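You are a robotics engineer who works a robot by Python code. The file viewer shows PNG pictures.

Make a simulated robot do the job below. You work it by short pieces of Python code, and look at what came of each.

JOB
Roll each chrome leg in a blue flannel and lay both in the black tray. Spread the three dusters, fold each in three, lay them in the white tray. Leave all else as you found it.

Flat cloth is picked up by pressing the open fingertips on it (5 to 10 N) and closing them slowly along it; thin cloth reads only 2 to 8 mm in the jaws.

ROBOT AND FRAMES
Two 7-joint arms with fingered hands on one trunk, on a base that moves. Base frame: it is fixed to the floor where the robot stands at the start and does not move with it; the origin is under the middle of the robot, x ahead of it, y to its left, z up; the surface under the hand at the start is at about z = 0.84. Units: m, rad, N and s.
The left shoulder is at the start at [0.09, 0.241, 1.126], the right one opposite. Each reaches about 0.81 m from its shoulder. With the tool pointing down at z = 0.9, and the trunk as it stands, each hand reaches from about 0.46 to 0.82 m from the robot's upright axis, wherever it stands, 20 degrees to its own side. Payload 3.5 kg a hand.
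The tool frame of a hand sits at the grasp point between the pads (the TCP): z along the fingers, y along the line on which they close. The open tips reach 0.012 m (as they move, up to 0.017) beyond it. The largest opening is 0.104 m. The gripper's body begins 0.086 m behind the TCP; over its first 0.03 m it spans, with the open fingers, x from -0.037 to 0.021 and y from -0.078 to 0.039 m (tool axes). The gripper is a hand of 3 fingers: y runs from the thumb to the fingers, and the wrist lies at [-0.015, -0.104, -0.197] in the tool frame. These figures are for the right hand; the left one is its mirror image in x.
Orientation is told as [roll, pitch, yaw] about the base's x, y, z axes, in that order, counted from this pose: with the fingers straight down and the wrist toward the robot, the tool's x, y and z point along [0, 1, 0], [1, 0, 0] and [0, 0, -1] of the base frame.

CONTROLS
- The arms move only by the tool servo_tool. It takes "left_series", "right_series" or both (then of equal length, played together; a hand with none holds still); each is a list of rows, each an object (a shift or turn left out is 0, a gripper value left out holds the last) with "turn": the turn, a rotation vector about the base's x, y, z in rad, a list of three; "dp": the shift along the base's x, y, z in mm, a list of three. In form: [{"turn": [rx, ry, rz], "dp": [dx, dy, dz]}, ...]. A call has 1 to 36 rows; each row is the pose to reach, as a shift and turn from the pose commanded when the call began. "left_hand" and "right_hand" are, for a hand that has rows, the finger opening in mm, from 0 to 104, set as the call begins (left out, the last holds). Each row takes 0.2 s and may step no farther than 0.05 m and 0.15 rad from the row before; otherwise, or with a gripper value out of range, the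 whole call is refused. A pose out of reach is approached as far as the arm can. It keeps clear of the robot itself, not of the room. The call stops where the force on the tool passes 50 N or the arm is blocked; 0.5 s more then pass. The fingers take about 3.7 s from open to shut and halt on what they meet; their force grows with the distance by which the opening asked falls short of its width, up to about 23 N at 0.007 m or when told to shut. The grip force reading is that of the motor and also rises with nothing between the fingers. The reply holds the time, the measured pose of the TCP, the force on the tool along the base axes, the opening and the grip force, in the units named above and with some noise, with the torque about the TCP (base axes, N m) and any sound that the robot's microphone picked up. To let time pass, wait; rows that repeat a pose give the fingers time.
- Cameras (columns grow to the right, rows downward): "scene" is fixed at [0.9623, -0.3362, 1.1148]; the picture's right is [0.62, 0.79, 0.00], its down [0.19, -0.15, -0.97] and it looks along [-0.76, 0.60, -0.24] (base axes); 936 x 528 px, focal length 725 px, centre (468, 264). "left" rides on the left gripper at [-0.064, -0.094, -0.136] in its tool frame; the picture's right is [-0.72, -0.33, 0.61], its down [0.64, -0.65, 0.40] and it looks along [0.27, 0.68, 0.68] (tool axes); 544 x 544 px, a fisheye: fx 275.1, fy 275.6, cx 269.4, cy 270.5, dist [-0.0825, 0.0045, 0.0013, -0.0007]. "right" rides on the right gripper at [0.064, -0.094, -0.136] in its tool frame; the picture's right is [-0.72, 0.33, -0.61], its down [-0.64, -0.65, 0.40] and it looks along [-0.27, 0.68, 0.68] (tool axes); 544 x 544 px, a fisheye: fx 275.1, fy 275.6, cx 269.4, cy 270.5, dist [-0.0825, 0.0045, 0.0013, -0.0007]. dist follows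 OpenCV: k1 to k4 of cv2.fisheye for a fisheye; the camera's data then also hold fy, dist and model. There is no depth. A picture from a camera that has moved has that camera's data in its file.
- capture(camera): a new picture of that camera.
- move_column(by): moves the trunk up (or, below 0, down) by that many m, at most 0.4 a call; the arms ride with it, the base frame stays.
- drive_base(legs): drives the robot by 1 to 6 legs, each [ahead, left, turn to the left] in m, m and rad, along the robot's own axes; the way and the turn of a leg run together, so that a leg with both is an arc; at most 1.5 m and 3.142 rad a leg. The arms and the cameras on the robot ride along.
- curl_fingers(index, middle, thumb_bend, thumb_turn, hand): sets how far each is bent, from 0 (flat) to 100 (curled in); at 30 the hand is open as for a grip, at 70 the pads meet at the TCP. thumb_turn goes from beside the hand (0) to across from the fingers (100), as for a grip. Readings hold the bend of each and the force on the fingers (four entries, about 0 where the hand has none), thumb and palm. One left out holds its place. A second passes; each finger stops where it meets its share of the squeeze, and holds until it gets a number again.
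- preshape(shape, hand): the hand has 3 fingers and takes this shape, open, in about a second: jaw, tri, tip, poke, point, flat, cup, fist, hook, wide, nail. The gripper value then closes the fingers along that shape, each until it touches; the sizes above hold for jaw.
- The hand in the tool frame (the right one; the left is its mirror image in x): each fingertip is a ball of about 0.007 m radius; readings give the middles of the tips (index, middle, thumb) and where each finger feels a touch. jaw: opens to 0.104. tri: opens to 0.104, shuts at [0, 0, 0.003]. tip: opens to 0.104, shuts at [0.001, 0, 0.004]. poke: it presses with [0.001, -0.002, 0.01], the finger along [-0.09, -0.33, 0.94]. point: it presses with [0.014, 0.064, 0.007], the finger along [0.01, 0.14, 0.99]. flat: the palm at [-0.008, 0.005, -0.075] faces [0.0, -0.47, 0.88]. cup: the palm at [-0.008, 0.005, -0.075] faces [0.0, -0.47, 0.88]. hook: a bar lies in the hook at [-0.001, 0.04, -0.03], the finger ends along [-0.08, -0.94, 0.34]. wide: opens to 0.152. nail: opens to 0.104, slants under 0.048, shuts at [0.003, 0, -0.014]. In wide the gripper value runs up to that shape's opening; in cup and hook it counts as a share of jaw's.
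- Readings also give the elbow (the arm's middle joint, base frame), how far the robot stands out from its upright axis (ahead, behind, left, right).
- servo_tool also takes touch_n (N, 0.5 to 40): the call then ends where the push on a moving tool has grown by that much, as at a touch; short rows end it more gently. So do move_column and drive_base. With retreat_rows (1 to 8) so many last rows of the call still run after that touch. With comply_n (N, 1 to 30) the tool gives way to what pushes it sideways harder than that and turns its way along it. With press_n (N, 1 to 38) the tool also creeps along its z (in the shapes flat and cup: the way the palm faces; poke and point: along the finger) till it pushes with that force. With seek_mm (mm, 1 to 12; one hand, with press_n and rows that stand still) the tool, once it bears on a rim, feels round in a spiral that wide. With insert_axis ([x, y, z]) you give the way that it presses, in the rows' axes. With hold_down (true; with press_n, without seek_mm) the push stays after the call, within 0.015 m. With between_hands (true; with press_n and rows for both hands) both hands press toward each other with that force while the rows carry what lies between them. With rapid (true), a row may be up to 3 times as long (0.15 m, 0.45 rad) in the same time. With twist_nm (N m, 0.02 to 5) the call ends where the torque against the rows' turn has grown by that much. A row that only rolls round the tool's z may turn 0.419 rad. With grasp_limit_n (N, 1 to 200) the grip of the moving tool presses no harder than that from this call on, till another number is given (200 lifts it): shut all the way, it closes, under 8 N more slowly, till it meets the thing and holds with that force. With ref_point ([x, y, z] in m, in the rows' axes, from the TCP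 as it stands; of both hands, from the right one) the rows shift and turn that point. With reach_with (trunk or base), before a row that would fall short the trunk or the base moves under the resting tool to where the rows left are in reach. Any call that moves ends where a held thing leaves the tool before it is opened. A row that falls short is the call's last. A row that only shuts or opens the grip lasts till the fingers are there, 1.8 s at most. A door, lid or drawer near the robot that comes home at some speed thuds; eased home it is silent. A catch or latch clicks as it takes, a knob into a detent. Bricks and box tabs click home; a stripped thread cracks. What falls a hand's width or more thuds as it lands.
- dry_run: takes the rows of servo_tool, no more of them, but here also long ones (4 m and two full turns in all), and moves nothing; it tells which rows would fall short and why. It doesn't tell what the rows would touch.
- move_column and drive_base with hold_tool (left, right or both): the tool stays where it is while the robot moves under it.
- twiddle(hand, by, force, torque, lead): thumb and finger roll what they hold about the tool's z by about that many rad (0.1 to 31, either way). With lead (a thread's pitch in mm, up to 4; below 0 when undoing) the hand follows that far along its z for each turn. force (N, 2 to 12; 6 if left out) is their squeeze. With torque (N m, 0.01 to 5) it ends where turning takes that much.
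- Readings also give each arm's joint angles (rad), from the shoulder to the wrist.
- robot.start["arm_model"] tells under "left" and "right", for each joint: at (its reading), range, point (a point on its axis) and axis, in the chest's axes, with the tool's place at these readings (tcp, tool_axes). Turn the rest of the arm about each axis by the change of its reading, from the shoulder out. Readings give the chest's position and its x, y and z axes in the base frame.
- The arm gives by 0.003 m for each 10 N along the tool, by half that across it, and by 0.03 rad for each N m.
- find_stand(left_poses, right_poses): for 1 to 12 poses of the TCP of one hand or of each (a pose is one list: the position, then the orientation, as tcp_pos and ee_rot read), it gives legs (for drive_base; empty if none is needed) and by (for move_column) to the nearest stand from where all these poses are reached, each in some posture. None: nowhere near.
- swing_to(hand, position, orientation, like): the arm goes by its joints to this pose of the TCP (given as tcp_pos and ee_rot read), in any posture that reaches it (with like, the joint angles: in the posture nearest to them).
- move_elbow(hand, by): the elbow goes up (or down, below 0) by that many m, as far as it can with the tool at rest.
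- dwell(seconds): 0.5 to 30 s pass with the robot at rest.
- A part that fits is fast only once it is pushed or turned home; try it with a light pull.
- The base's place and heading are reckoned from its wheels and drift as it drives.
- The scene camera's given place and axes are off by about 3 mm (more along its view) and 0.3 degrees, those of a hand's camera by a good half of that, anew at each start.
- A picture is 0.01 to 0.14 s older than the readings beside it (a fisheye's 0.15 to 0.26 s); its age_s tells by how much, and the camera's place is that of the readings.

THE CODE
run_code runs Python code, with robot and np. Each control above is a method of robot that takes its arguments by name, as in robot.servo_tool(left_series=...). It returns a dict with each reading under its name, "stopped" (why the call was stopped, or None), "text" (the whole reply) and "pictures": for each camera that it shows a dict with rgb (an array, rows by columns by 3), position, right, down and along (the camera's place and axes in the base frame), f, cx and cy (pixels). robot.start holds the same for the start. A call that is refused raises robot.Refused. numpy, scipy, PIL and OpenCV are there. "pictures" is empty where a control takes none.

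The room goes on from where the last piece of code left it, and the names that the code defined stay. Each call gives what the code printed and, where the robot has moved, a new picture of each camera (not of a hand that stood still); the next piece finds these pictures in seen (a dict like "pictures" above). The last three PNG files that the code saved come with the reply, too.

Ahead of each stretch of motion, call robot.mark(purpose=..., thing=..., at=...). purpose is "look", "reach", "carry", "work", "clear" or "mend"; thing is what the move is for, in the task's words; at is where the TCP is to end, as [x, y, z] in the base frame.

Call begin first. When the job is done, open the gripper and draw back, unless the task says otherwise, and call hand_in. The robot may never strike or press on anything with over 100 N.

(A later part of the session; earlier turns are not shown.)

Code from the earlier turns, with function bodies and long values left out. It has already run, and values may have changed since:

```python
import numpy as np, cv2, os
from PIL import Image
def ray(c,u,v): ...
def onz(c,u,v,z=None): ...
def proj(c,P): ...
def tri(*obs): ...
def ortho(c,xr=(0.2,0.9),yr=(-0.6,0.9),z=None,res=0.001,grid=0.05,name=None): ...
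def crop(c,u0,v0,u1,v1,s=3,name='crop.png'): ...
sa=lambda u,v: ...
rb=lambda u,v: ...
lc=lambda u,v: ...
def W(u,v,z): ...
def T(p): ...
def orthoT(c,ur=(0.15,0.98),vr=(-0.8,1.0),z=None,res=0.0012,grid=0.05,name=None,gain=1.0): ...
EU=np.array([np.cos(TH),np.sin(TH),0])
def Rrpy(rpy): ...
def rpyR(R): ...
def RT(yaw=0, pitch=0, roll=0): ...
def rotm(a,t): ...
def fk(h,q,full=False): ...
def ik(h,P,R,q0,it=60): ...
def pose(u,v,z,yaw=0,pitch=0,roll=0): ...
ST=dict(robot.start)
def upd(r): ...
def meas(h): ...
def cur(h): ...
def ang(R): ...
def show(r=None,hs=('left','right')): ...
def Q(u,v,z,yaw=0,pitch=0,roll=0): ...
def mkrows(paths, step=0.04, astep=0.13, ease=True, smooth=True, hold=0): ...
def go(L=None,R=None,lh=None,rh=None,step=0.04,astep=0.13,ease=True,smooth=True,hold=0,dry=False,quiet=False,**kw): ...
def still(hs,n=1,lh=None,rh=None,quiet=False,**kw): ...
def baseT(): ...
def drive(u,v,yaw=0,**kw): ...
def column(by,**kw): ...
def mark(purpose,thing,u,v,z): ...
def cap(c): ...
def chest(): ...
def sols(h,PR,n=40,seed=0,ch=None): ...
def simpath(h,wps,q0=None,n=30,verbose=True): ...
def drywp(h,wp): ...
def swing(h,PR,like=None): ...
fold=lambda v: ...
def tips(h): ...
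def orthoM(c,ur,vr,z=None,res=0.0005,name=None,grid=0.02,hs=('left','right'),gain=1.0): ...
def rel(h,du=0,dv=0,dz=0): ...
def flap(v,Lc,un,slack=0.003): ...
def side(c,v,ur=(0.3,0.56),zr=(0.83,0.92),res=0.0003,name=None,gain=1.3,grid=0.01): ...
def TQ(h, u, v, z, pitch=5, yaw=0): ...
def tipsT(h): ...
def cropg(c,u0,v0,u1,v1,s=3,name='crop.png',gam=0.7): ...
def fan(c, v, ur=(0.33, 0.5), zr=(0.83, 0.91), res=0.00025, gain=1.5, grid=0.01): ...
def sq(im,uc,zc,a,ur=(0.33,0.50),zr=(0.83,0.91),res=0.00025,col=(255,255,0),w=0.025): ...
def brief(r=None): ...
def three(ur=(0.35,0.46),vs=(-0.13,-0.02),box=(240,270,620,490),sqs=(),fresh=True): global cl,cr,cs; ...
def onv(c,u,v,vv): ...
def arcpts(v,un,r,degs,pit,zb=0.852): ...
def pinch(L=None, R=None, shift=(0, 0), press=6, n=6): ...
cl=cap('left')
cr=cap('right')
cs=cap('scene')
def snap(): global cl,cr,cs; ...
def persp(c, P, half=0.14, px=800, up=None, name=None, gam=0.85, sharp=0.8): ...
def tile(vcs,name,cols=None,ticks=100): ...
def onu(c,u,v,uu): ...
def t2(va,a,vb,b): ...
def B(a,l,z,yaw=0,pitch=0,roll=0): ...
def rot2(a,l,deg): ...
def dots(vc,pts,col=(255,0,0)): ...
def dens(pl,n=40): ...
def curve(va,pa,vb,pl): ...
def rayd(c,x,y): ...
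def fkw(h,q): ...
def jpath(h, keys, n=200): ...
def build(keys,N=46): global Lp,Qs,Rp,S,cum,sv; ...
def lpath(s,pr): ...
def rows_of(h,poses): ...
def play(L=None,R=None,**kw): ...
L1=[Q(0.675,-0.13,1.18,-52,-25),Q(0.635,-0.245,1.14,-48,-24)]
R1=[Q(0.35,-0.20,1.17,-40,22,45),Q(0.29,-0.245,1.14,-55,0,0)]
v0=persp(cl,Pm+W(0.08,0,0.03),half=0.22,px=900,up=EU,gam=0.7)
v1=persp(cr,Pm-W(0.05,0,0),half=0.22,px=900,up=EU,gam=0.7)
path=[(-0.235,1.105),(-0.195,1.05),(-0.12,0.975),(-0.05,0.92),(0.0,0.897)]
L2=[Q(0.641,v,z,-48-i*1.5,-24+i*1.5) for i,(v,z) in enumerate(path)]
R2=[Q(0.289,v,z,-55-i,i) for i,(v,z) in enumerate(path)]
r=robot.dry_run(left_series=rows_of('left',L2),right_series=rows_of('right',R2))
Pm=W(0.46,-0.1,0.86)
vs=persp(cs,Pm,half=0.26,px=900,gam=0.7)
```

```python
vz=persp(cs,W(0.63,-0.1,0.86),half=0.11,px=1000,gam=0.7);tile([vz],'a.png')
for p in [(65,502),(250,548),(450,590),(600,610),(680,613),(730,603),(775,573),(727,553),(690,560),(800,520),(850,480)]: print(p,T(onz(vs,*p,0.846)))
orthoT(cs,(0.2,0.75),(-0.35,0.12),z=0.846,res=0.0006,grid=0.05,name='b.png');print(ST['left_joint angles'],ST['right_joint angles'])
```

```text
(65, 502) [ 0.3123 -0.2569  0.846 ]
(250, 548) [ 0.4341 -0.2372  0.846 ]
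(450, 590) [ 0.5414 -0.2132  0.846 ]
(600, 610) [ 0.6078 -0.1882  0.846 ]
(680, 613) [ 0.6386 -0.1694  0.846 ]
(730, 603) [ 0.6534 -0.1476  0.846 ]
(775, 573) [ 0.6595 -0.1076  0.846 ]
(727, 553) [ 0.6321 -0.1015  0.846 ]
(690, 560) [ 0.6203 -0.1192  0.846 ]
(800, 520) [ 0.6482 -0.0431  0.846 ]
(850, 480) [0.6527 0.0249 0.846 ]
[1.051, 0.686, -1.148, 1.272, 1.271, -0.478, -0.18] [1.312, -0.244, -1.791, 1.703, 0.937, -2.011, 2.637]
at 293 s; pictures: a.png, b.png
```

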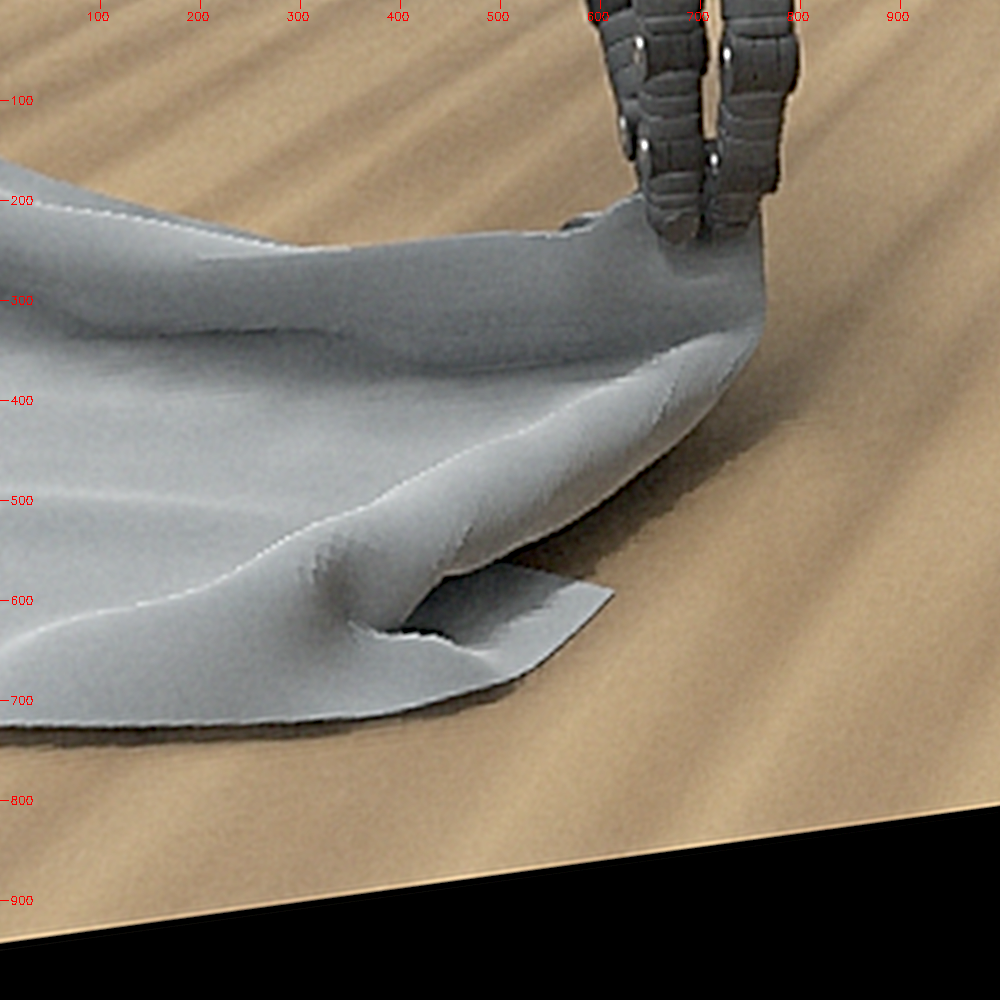

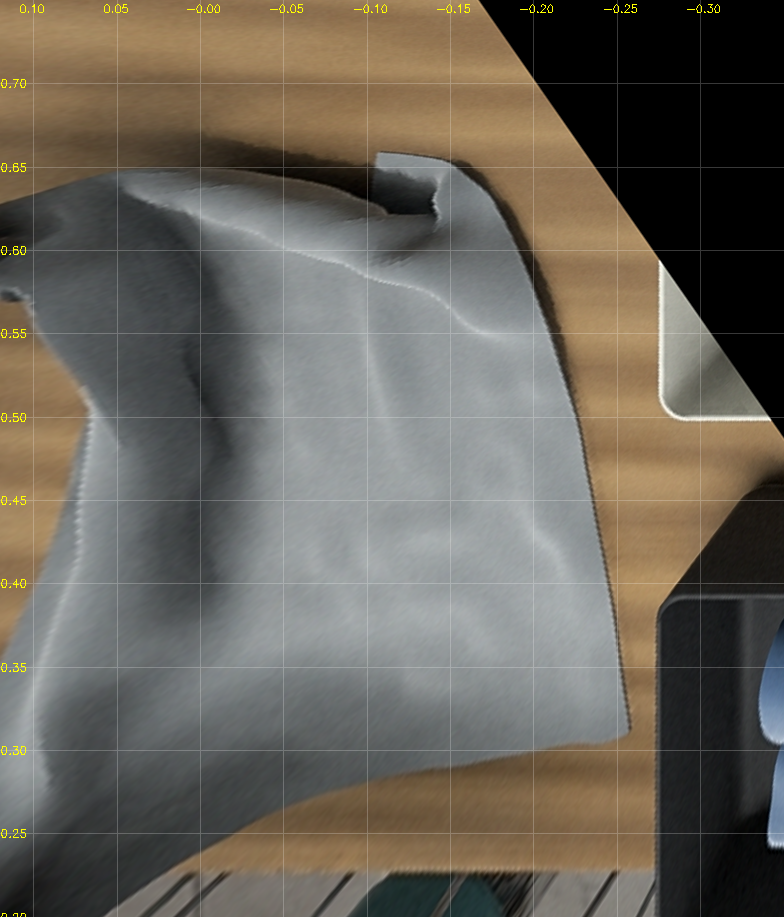

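```python
La=[Q(0.642,0.018,0.872,-58,-14),Q(0.643,0.028,0.858,-60,-10)];Ra=[Q(0.289,0.012,0.872,-59,6),Q(0.289,0.018,0.860,-59,8)]
Lb=[Q(0.640,0.056,0.860,-60,-10)];Rb=[Q(0.289,0.024,0.875,-55,8)]
r=robot.dry_run(left_series=rows_of('left',La+Lb),right_series=rows_of('right',Ra+Rb));print(r['text'].split('\n')[0])
if r['text'].startswith('every'):
    mark('work','grey duster',0.643,0.028,0.858)
    go(L=La,R=Ra,step=0.014)
    print(tipsT('left'),tipsT('right'))
    snap()
    vs=persp(cs,W(0.62,0.0,0.86),half=0.12,px=900,gam=0.7);v0=persp(cl,W(0.62,0.02,0.86),half=0.10,px=900,up=EU,gam=0.7);tile([vs,v0],'a.png')
```

```text
every row is in reach
L uvz [0.6427 0.0285 0.8593] ypr [-59.7  -9.8  -0.1] F [-0.6 -1.2  0.9] open 0.0 gf 23.5 ff [0.0, 0.1, 0.1, 0.0, 0.0, 0.0]
R uvz [0.2886 0.0176 0.8599] ypr [-58.8   7.9   0.1] F [-0.5 -0.9  0.2] open 0.0 gf 23.1 ff [0.1, 0.0, 0.1, 0.0, 0.0, 0.0]
  | left joints allow a turn about the tool's z of: [0.524, 0.0]
  | right joints allow a turn about the tool's z of: [0.524, -3.665]
  | stops so far: 1, the hardest at 85 N
[[0.6393 0.0228 0.856 ]
 [0.651  0.0293 0.8572]
 [0.6361 0.0375 0.8537]] [[0.2948 0.0181 0.8558]
 [0.2797 0.0102 0.8576]
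 [0.2843 0.0204 0.8574]]
at 295 s; pictures: scene, right, left, a.png
```

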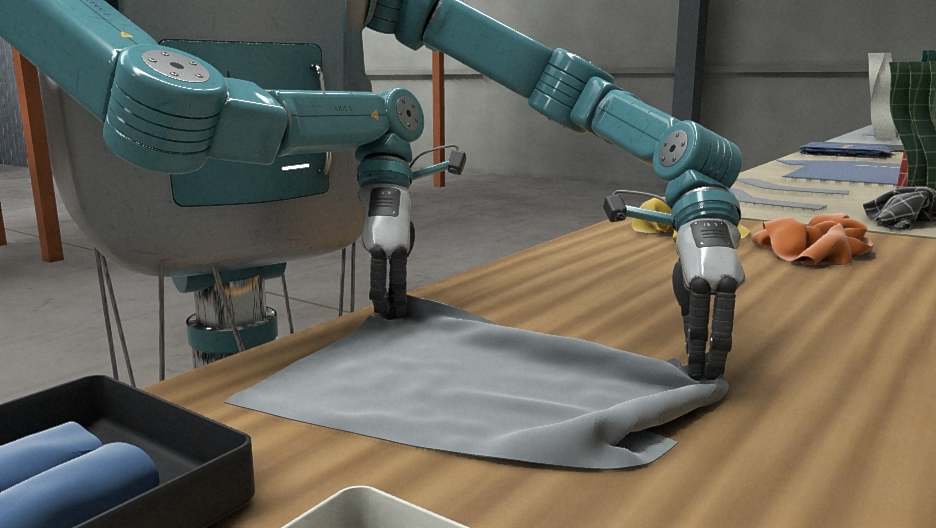

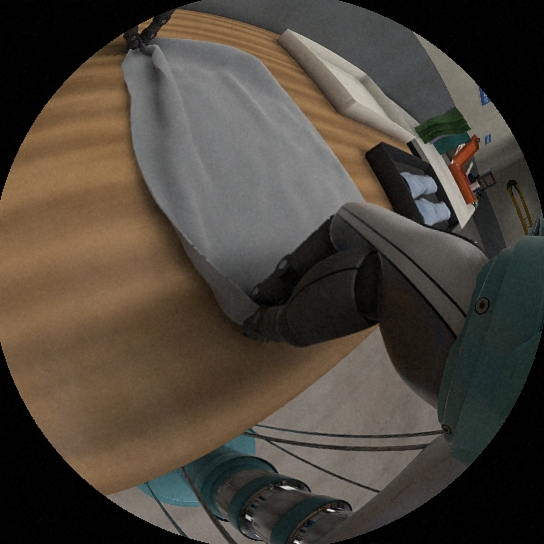

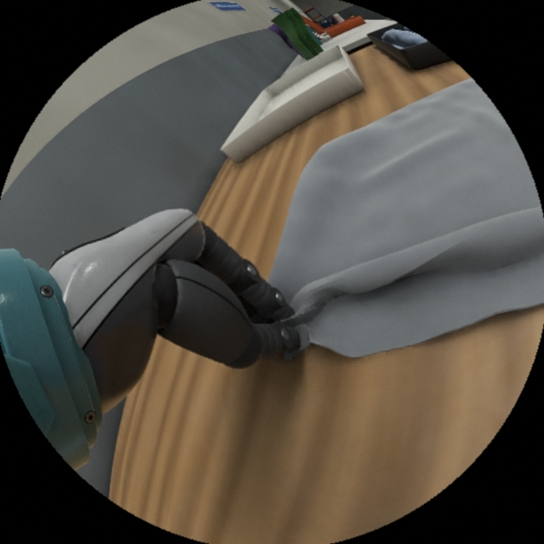

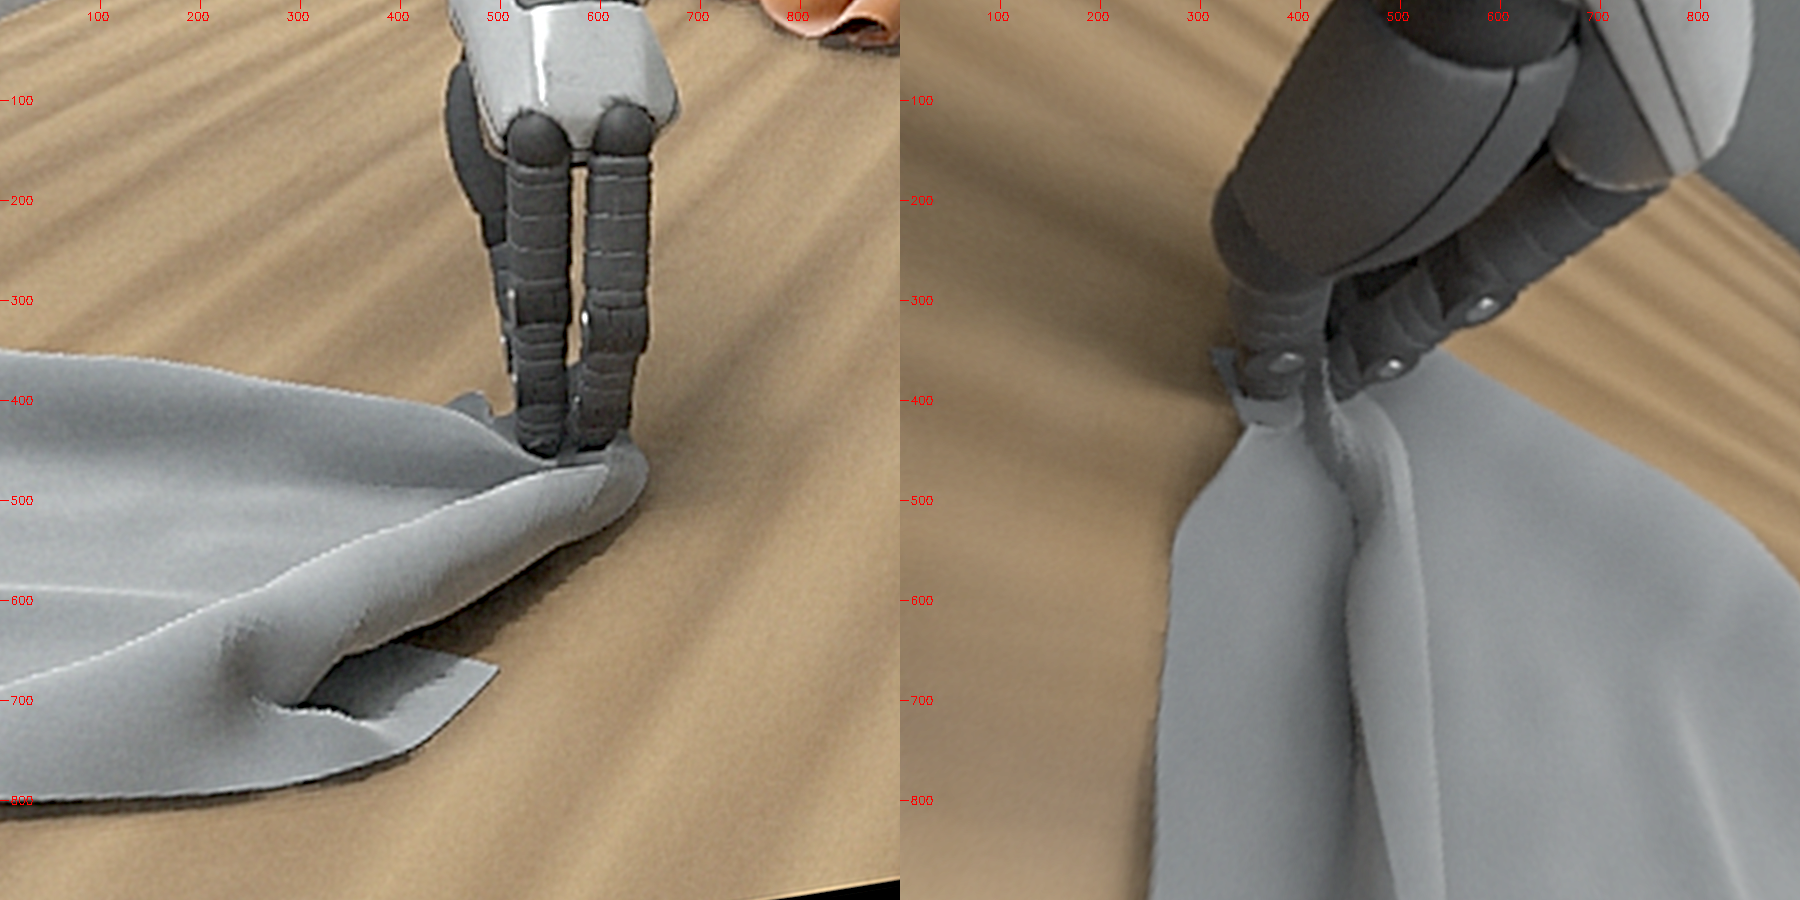

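```python
mark('work','grey duster',0.656,0.064,0.857)
go(L=[Q(0.643,0.029,0.857,-60,-10)],step=0.003,ease=False,hold=1,press_n=3,quiet=True)
z=T(meas('left')[0])[2]
go(L=[Q(0.656,0.064,z+0.001,-60,-10)],lh=30,step=0.007,press_n=3)
print(tipsT('left'))
snap()
vs=persp(cs,W(0.62,0.0,0.86),half=0.12,px=900,gam=0.7);v0=persp(cl,W(0.62,0.04,0.86),half=0.10,px=900,up=EU,gam=0.7);tile([vs,v0],'a.png')
```

```text
L uvz [0.6566 0.0641 0.8581] ypr [-60.2  -9.8  -0.1] F [ 0.  -2.   3.3] open 0.0304 gf 0.0 ff [0.0, 0.1, 0.0, 0.0, 0.0, 0.1]
  | left joints allow a turn about the tool's z of: [0.349, 0.0]
  | stops so far: 1, the hardest at 85 N
[[0.6633 0.0417 0.8586]
 [0.6775 0.0499 0.8572]
 [0.6453 0.0831 0.8508]]
at 297 s; pictures: scene, left, a.png
```

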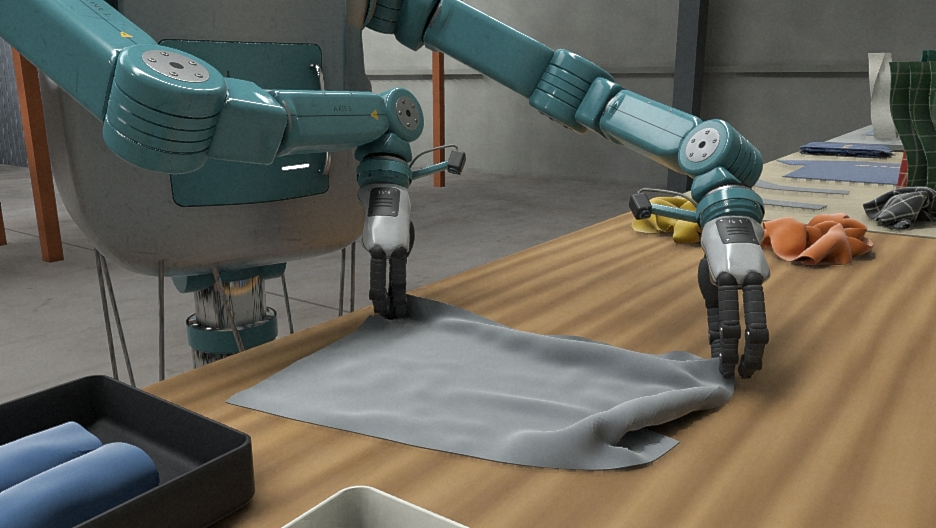

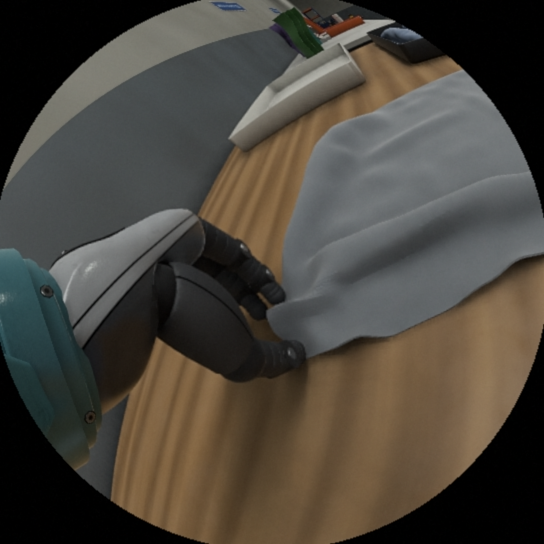

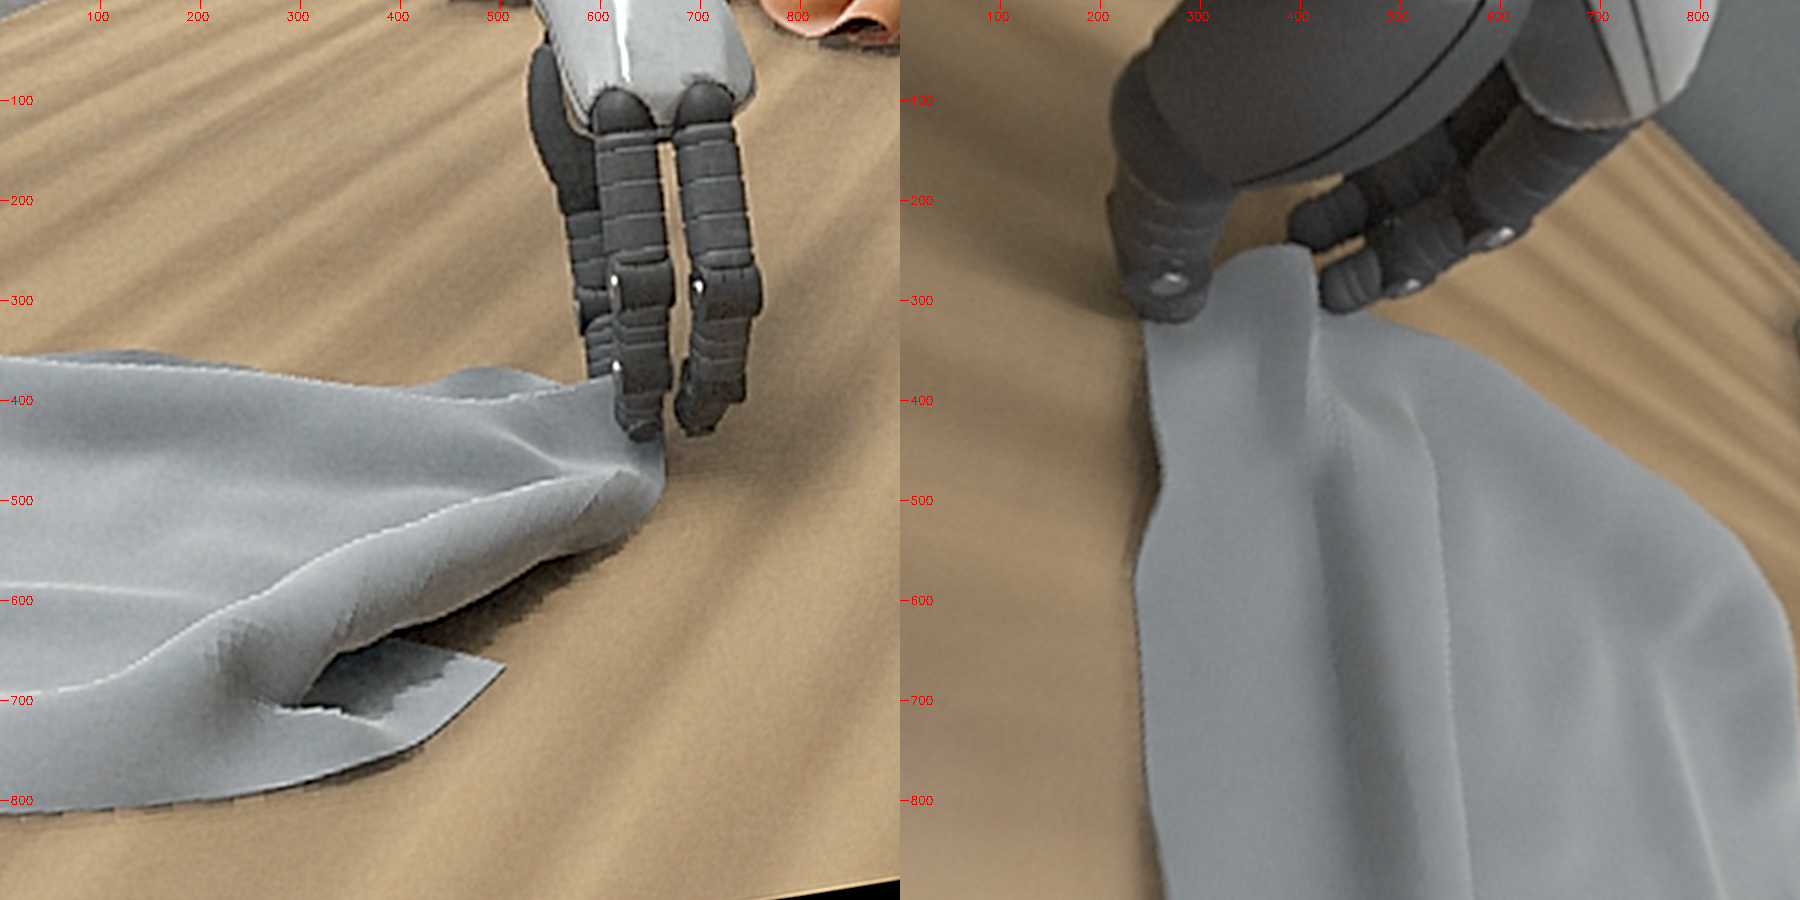

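```python
def atip(h,u,v,z,yaw,pitch,i=2,roll=0,tip=None):
    R=RT(yaw,pitch,roll);t=np.array(ST[h+'_fingertips'][i] if tip is None else tip);return (W(u,v,z)-R@t,R)
print(T(onz(vs,503,665,0.846)),T(onz(vs,400,640,0.846)),T(onz(vs,420,745,0.846)))
wp=[atip('left',0.645,0.10,0.89,-55,-14),atip('left',0.655,-0.03,0.905,-42,-22),atip('left',0.652,-0.097,0.875,-32,-25)]
chk=[atip('left',0.649,-0.098,0.851,-32,-25),atip('left',0.673,-0.124,0.851,-32,-27),atip('left',0.688,-0.16,0.851,-32,-30)]
print(drywp('left',wp+chk));simpath('left',wp+chk)
```

```text
[ 0.6633 -0.0905  0.846 ] [ 0.6362 -0.0857  0.846 ] [ 0.6578 -0.1334  0.846 ]
left hand would fall short: row 6 (row 6: the arm would meet the other arm; short by 0.029 m and 0.035 rad; the last pose is in reach with the trunk moved by -0.1 m; with reach_with the robot looks for a place from which the rows are in reach)
[0.6577 0.0826 0.8989] [ 1.04  0.8  -1.07  1.2   1.58 -0.6  -0.54] elbow [0.3521 0.3611 1.1149] err 0.0
[ 0.6702 -0.0431  0.9168] [ 1.03  0.52 -1.04  1.22  0.71 -0.53  0.34] elbow [0.3621 0.2848 1.0872] err 0.0002
[ 0.6687 -0.1069  0.8878] [ 0.93  0.23 -0.87  1.05  0.14 -0.57  0.68] elbow [0.3387 0.2065 1.0507] err 0.0001
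[ 0.6657 -0.1079  0.8638] [ 0.9   0.2  -0.87  0.97  0.09 -0.5   0.7 ] elbow [0.3322 0.199  1.0442] err 0.0
[ 0.6893 -0.1337  0.8645] [ 1.01  0.06 -0.86  0.65  0.04 -0.33  0.71] elbow [0.3379 0.1515 1.068 ] err 0.0001
[ 0.7037 -0.1693  0.8654] [ 1.13 -0.17 -0.52  0.2  -0.55 -0.08  0.96] elbow [0.3321 0.0886 1.1088] err 0.0111
at 297 s; pictures: scene
```

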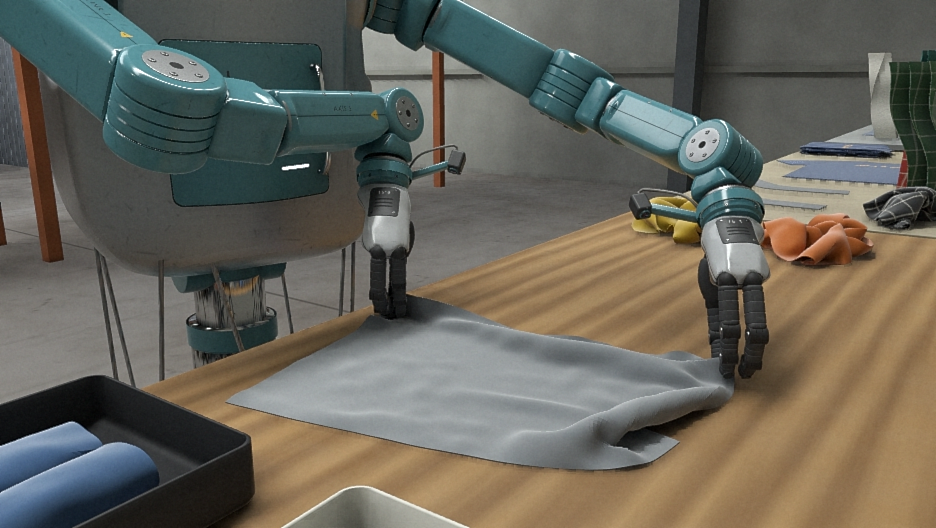

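```python
mark('work','grey duster',0.655,0.084,0.858)
z=T(meas('left')[0])[2]
go(L=[Q(0.654,0.084,z,-60,-10)],step=0.007,ease=False,press_n=3,quiet=True)
mark('clear','grey duster',0.38,-0.20,1.02)
go(R=[Q(0.288,0.022,0.864,-59,8)],rh=26,step=0.0015,ease=False,quiet=True)
tc=[0,-0.0095,0.003]
wp=[atip('left',0.643,0.10,0.885,-57,-14,tip=tc),atip('left',0.655,-0.02,0.91,-45,-24,tip=tc),atip('left',0.657,-0.097,0.878,-35,-28,tip=tc)]
chk=[atip('left',0.652,-0.102,0.851,-35,-28,tip=tc),atip('left',0.675,-0.126,0.851,-35,-29,tip=tc),atip('left',0.688,-0.158,0.851,-35,-30,tip=tc)]
Rw=[Q(0.292,0.024,0.90,-55,5),Q(0.33,-0.09,0.99,-38,0),Q(0.38,-0.23,1.03,-20,0)]
r=robot.dry_run(left_series=rows_of('left',wp+chk),right_series=rows_of('right',Rw+[Rw[-1]]*3));print(r['text'].split('\n')[0])
mark('reach','grey duster tucked corner',0.665,-0.103,0.885)
go(L=wp,R=Rw,lh=4)
snap()
vs=persp(cs,W(0.64,-0.1,0.86),half=0.10,px=900,gam=0.7);v0=persp(cl,W(0.65,-0.1,0.86),half=0.10,px=900,up=EU,gam=0.7);dots(vs,[W(0.652,-0.102,0.846)]);tile([vs,v0],'a.png')
Image.fromarray(np.hstack([orthoM(c,(0.2,0.75),(-0.32,0.16),z=0.846,res=0.0008,grid=0.05) for c in(cl,cr,cs)])).save('b.png');print(tipsT('left'))
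```

```text
left hand would fall short: row 6 (row 6: the arm is stretched; short by 0.006 m and 0.0 rad; the last pose is in reach with the trunk moved by -0.1 m; with reach_with the robot looks for a place from which the rows are in reach)
L uvz [ 0.662  -0.0999  0.8812] ypr [-34.7 -27.8   0.1] F [-0.9 -2.   0. ] open 0.0043 gf 0.0 ff [0.0, 0.0, 0.0, 0.1, 0.0, 0.1]
R uvz [ 0.3799 -0.2312  1.0301] ypr [-20.1   0.1  -0.2] F [ 0.2  0.2 -0.2] open 0.0271 gf 0.1 ff [0.0, 0.0, 0.0, 0.0, 0.0, 0.0]
  | left joints allow a turn about the tool's z of: [0.349, -1.571]
  | right joints allow a turn about the tool's z of: [1.745, -4.014]
  | stops so far: 1, the hardest at 85 N
[[ 0.6664 -0.1105  0.8822]
 [ 0.6763 -0.0963  0.883 ]
 [ 0.6549 -0.0953  0.8737]]
at 302 s; pictures: scene, right, left, a.png, b.png
```

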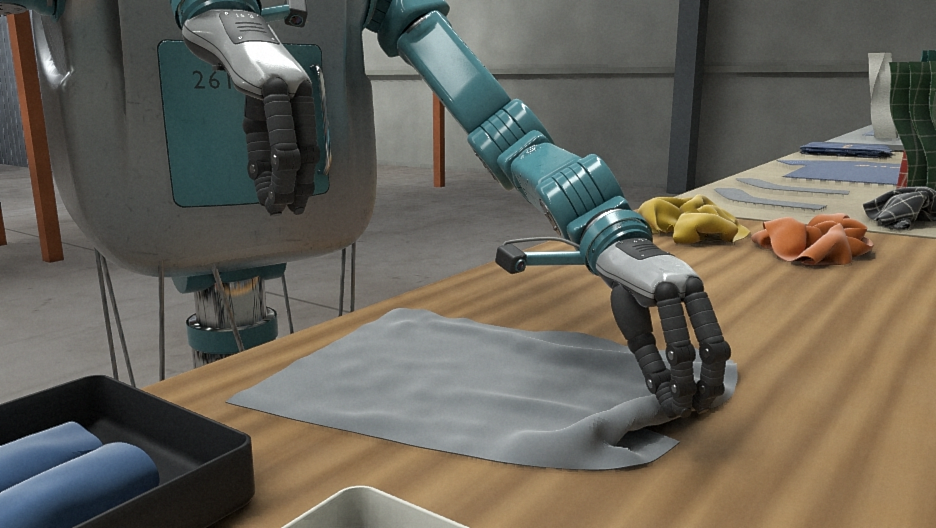

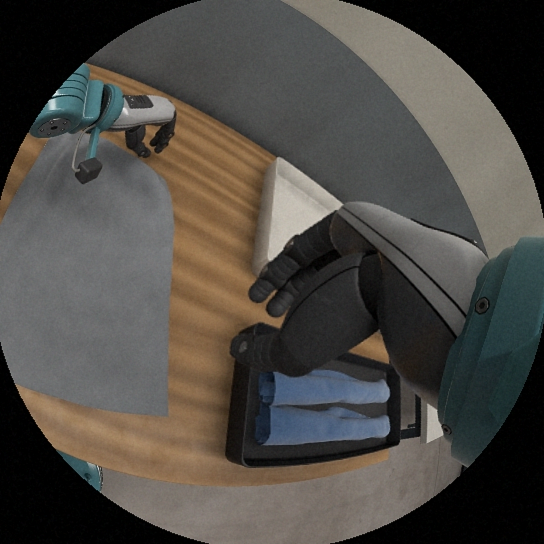

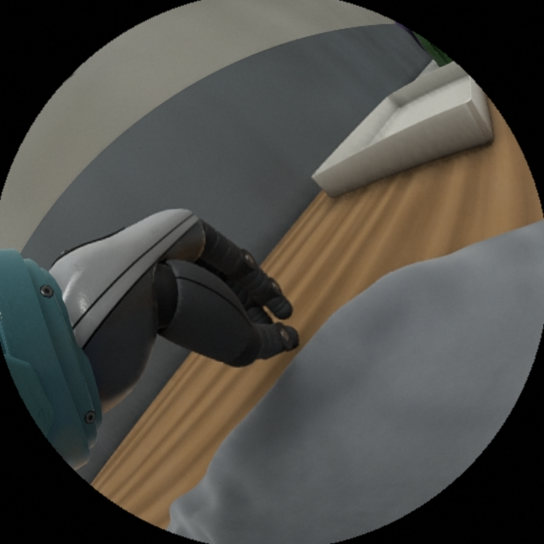

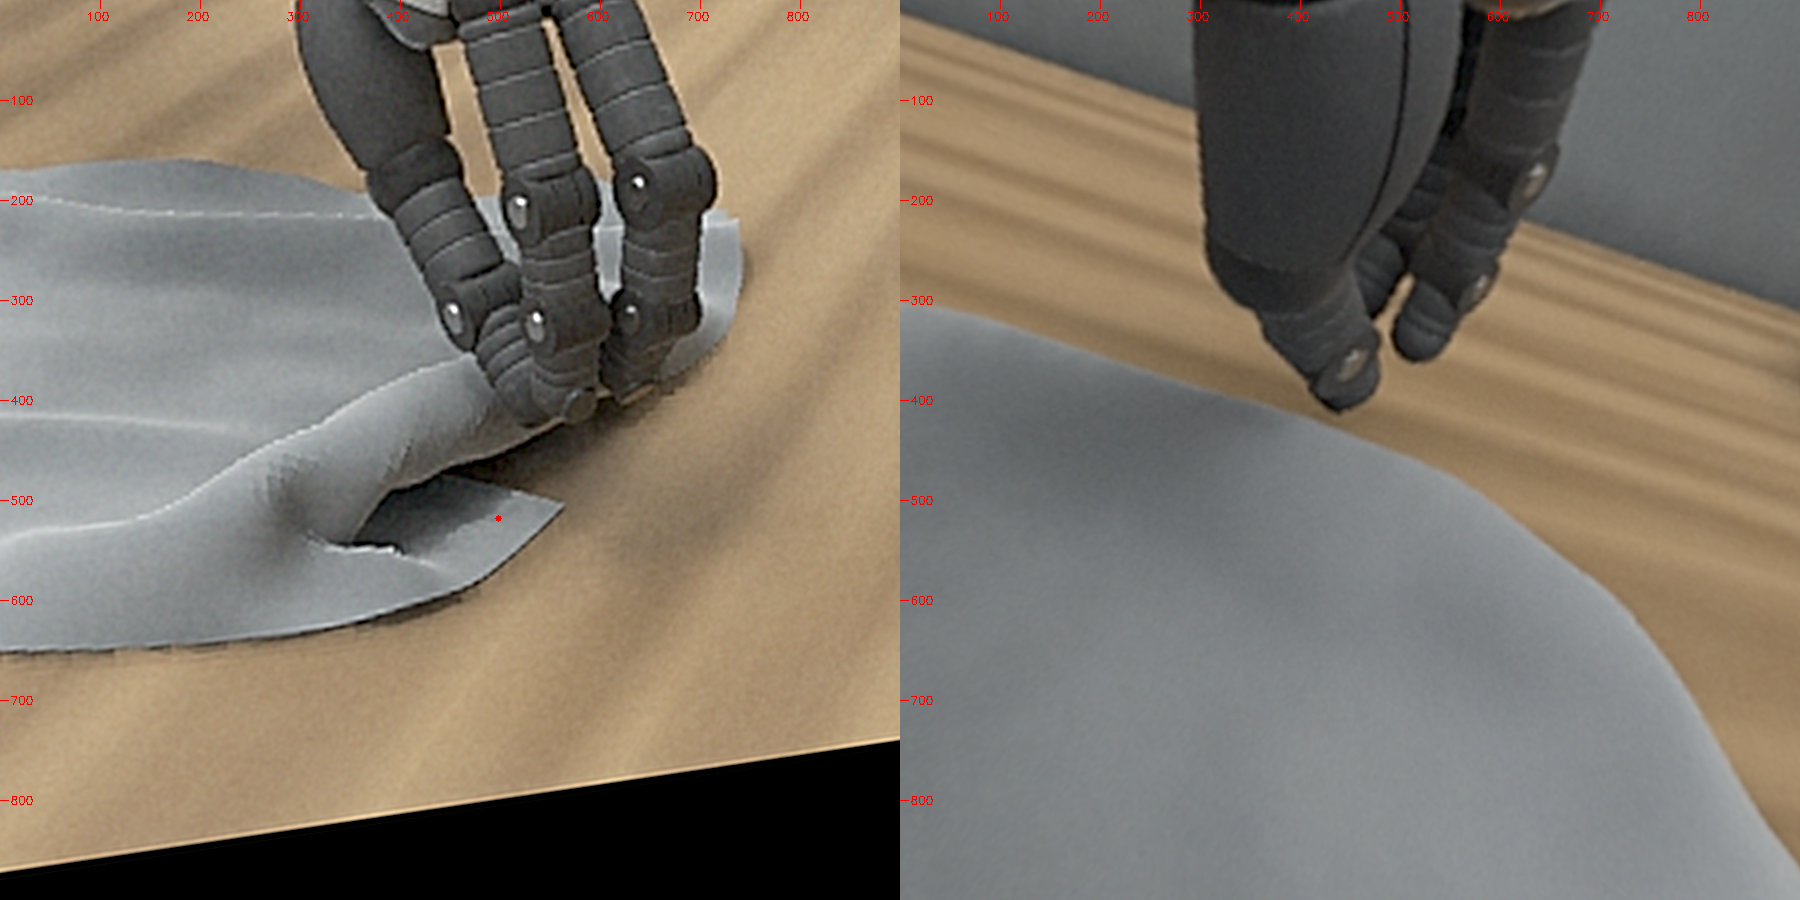

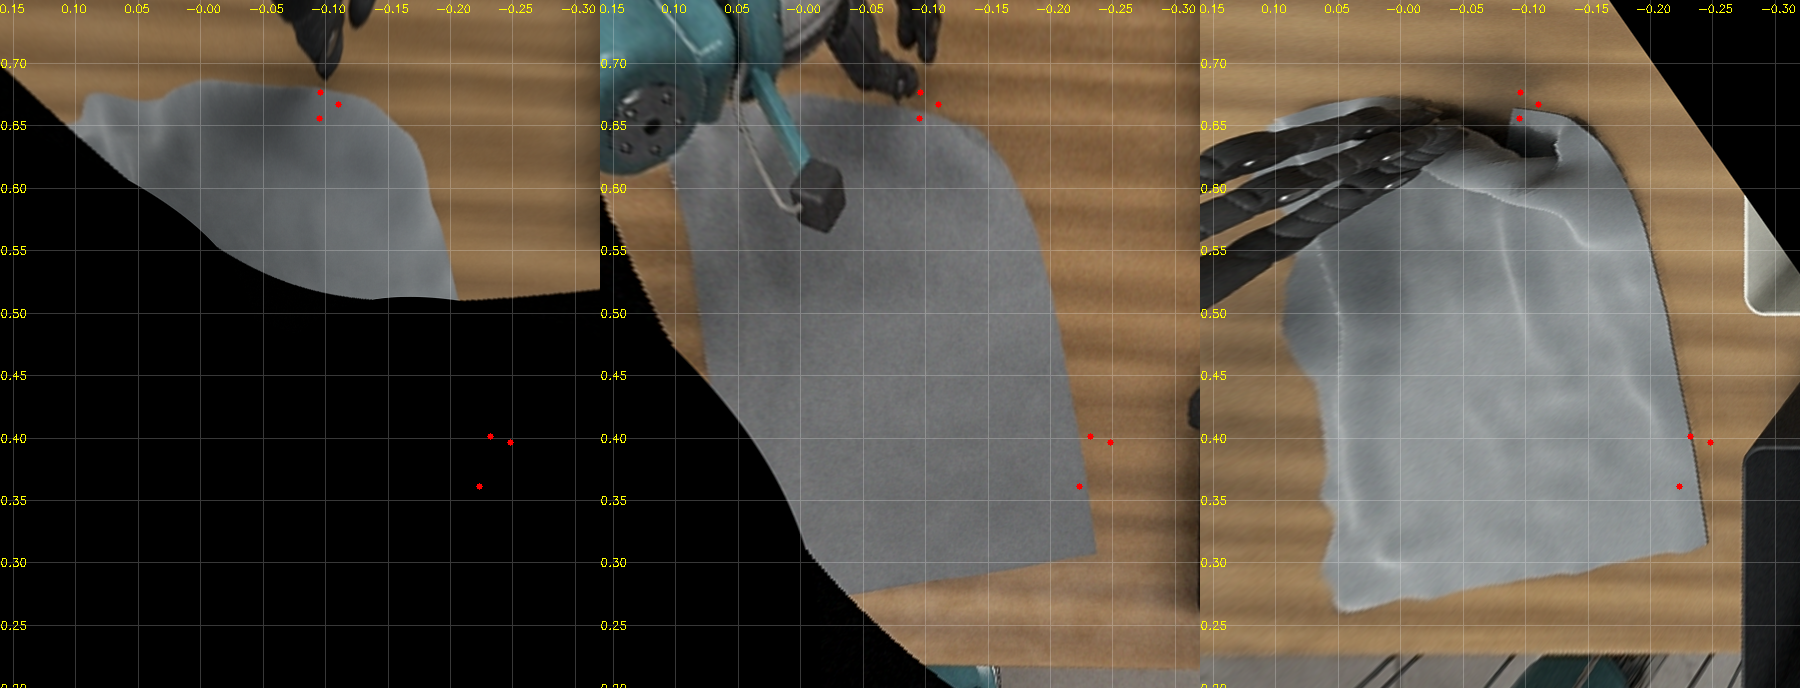

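```python
vz=persp(cs,W(0.655,-0.1,0.865),half=0.05,px=900,gam=0.55);dots(vz,tips('left'));dots(vz,[W(0.650,-0.100,0.846)],(0,255,0));tile([vz],'a.png')
```

```text
at 302 s; pictures: a.png
```

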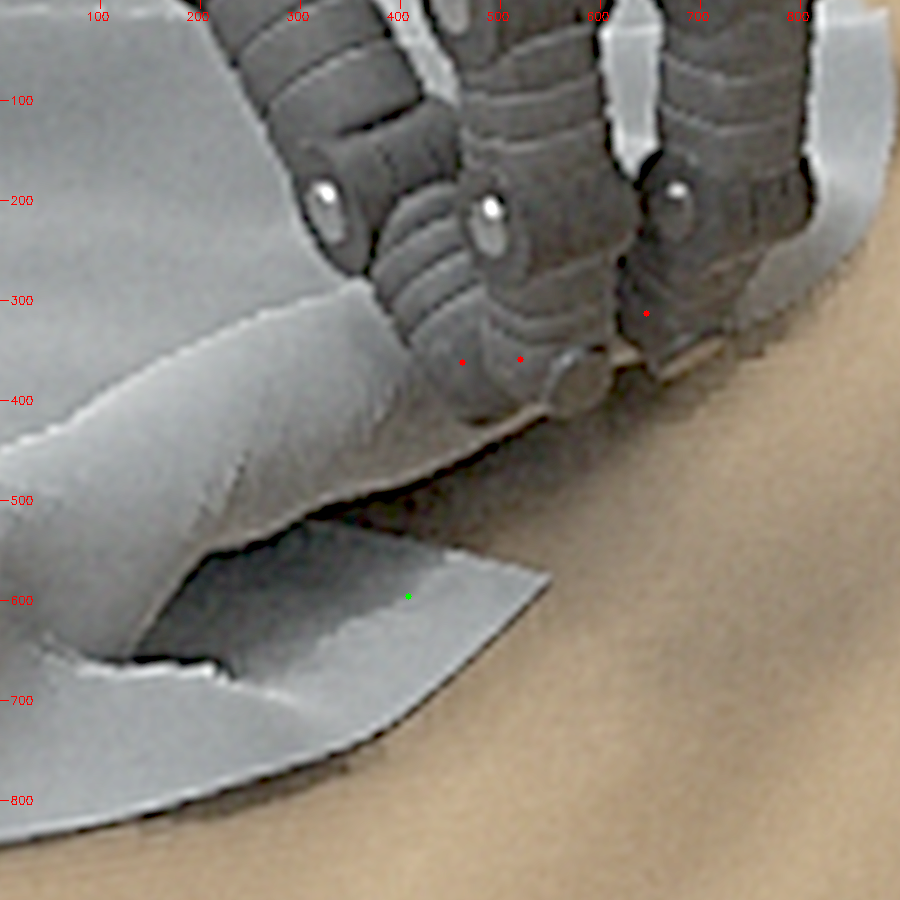

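```python
mark('work','grey duster tucked corner',0.69,-0.155,0.858)
go(L=[atip('left',0.649,-0.098,0.8525,-35,-28)],step=0.012,quiet=True)
still(['left'],2,press_n=3,quiet=True)
t=tipsT('left')[2];print(t)
go(L=[atip('left',0.673,-0.121,t[2],-36,-29),atip('left',0.685,-0.150,t[2],-37,-30)],step=0.011,press_n=3)
print(tipsT('left'))
snap()
vs=persp(cs,W(0.6,-0.06,0.86),half=0.16,px=900,gam=0.7);tile([vs],'a.png')
Image.fromarray(np.hstack([orthoM(c,(0.2,0.75),(-0.32,0.16),z=0.846,res=0.0008,grid=0.05) for c in(cl,cr,cs)])).save('b.png')
```

```text
[ 0.6497 -0.0977  0.8526]
L uvz [ 0.6882 -0.1534  0.8626] ypr [-37.3 -30.1   0.1] F [-1.  -1.8  0.2] open 0.0048 gf 0.1 ff [0.0, 0.0, 0.1, 0.0, 0.0, 0.0]
  | left joints allow a turn about the tool's z of: [0.0, 0.0]
  | stops so far: 1, the hardest at 85 N
[[ 0.6921 -0.1642  0.864 ]
 [ 0.7026 -0.1504  0.8648]
 [ 0.6831 -0.1491  0.8552]]
at 306 s; pictures: scene, left, a.png, b.png
```

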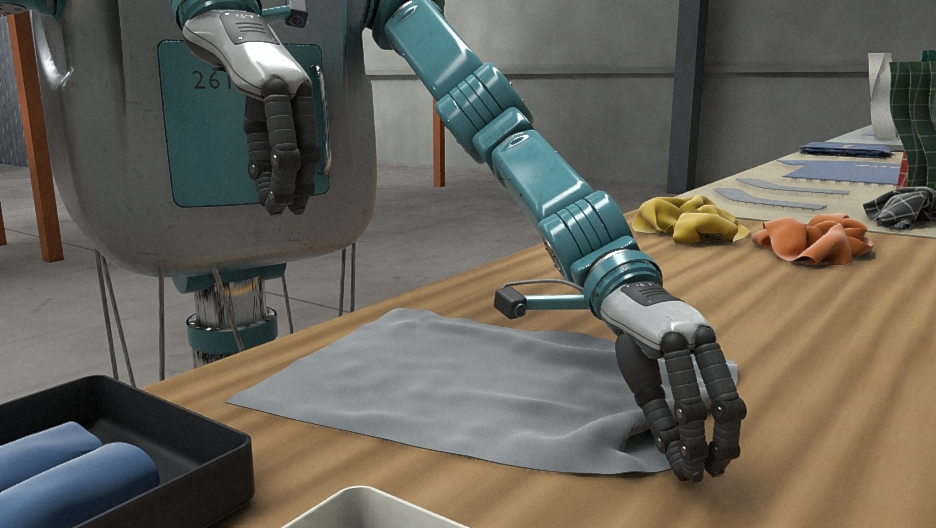

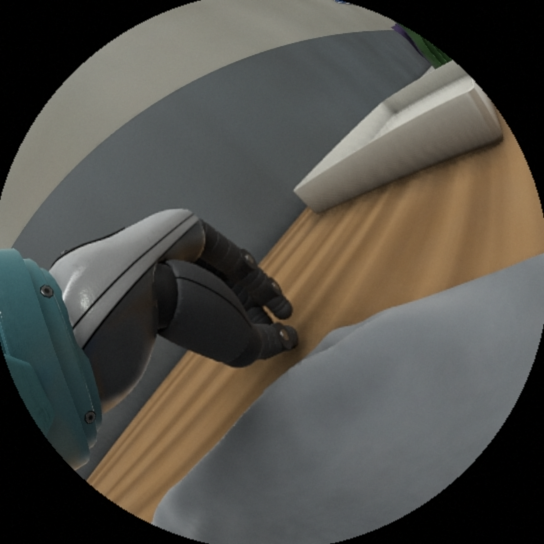

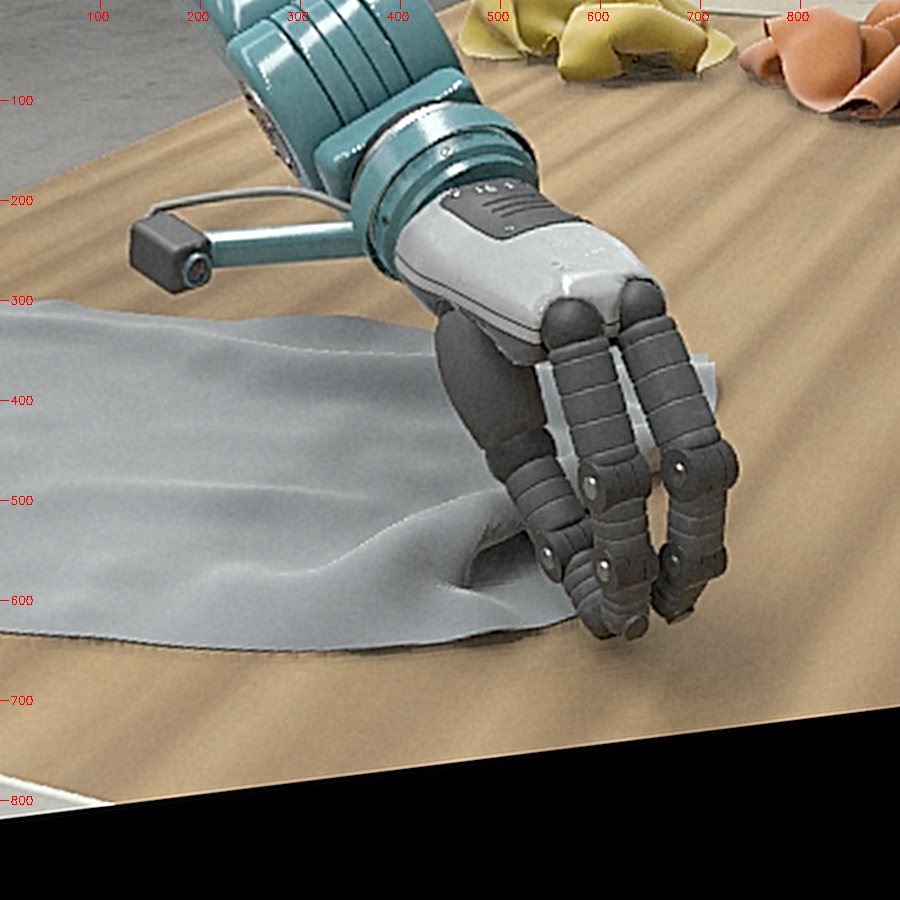

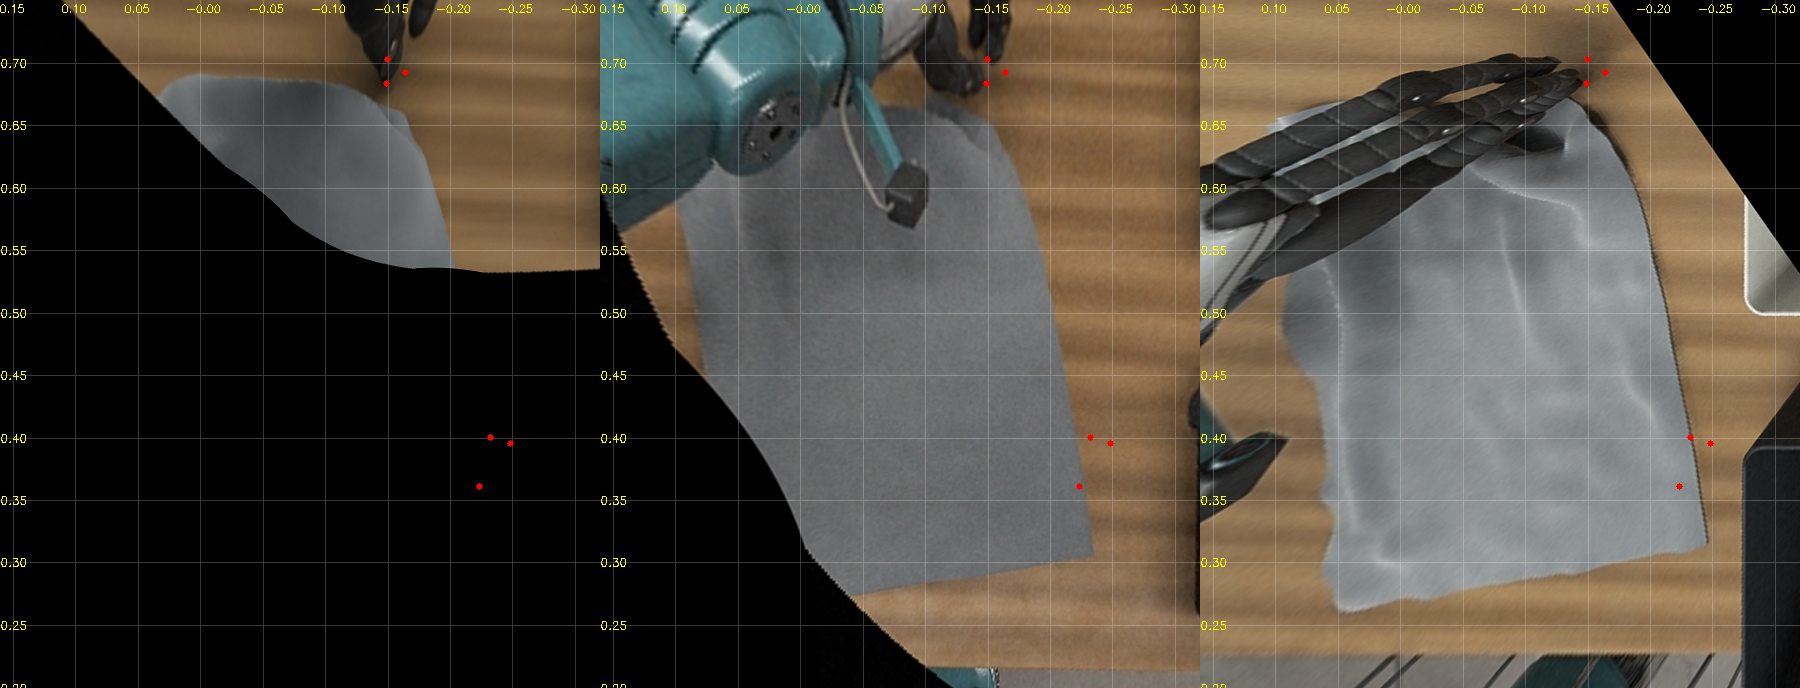

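```python
mark('mend','grey duster tucked corner',0.665,-0.11,0.89)
go(L=[atip('left',0.672,-0.135,0.882,-33,-24),atip('left',0.615,-0.088,0.888,-30,-18)],step=0.025,quiet=True)
drive(0.018,0.015,-19.5)
snap()
vz=persp(cs,W(0.655,-0.1,0.865),half=0.07,px=900,gam=0.55);dots(vz,tips('left'));tile([vz],'a.png');print(tipsT('left'))
```

```text
base [  0.0176   0.017  -19.1199]
L uvz [ 0.67   -0.1019  0.8934] ypr [-29.4 -17.8  -0.1] F [-1.4 -1.4  0.5] open 0.0048 gf 0.1 ff [0.0, 0.1, 0.0, 0.1, 0.0, 0.0]
R uvz [ 0.4296 -0.2431  1.0294] ypr [-19.7   0.1  -0.2] F [-0.2 -0.1 -0.8] open 0.0271 gf 0.1 ff [0.1, 0.1, 0.1, 0.0, 0.0, 0.0]
  | stops so far: 1, the hardest at 85 N
[[ 0.6754 -0.1121  0.8927]
 [ 0.684  -0.0971  0.8935]
 [ 0.6631 -0.0977  0.8875]]
at 309 s; pictures: scene, right, left, a.png
```

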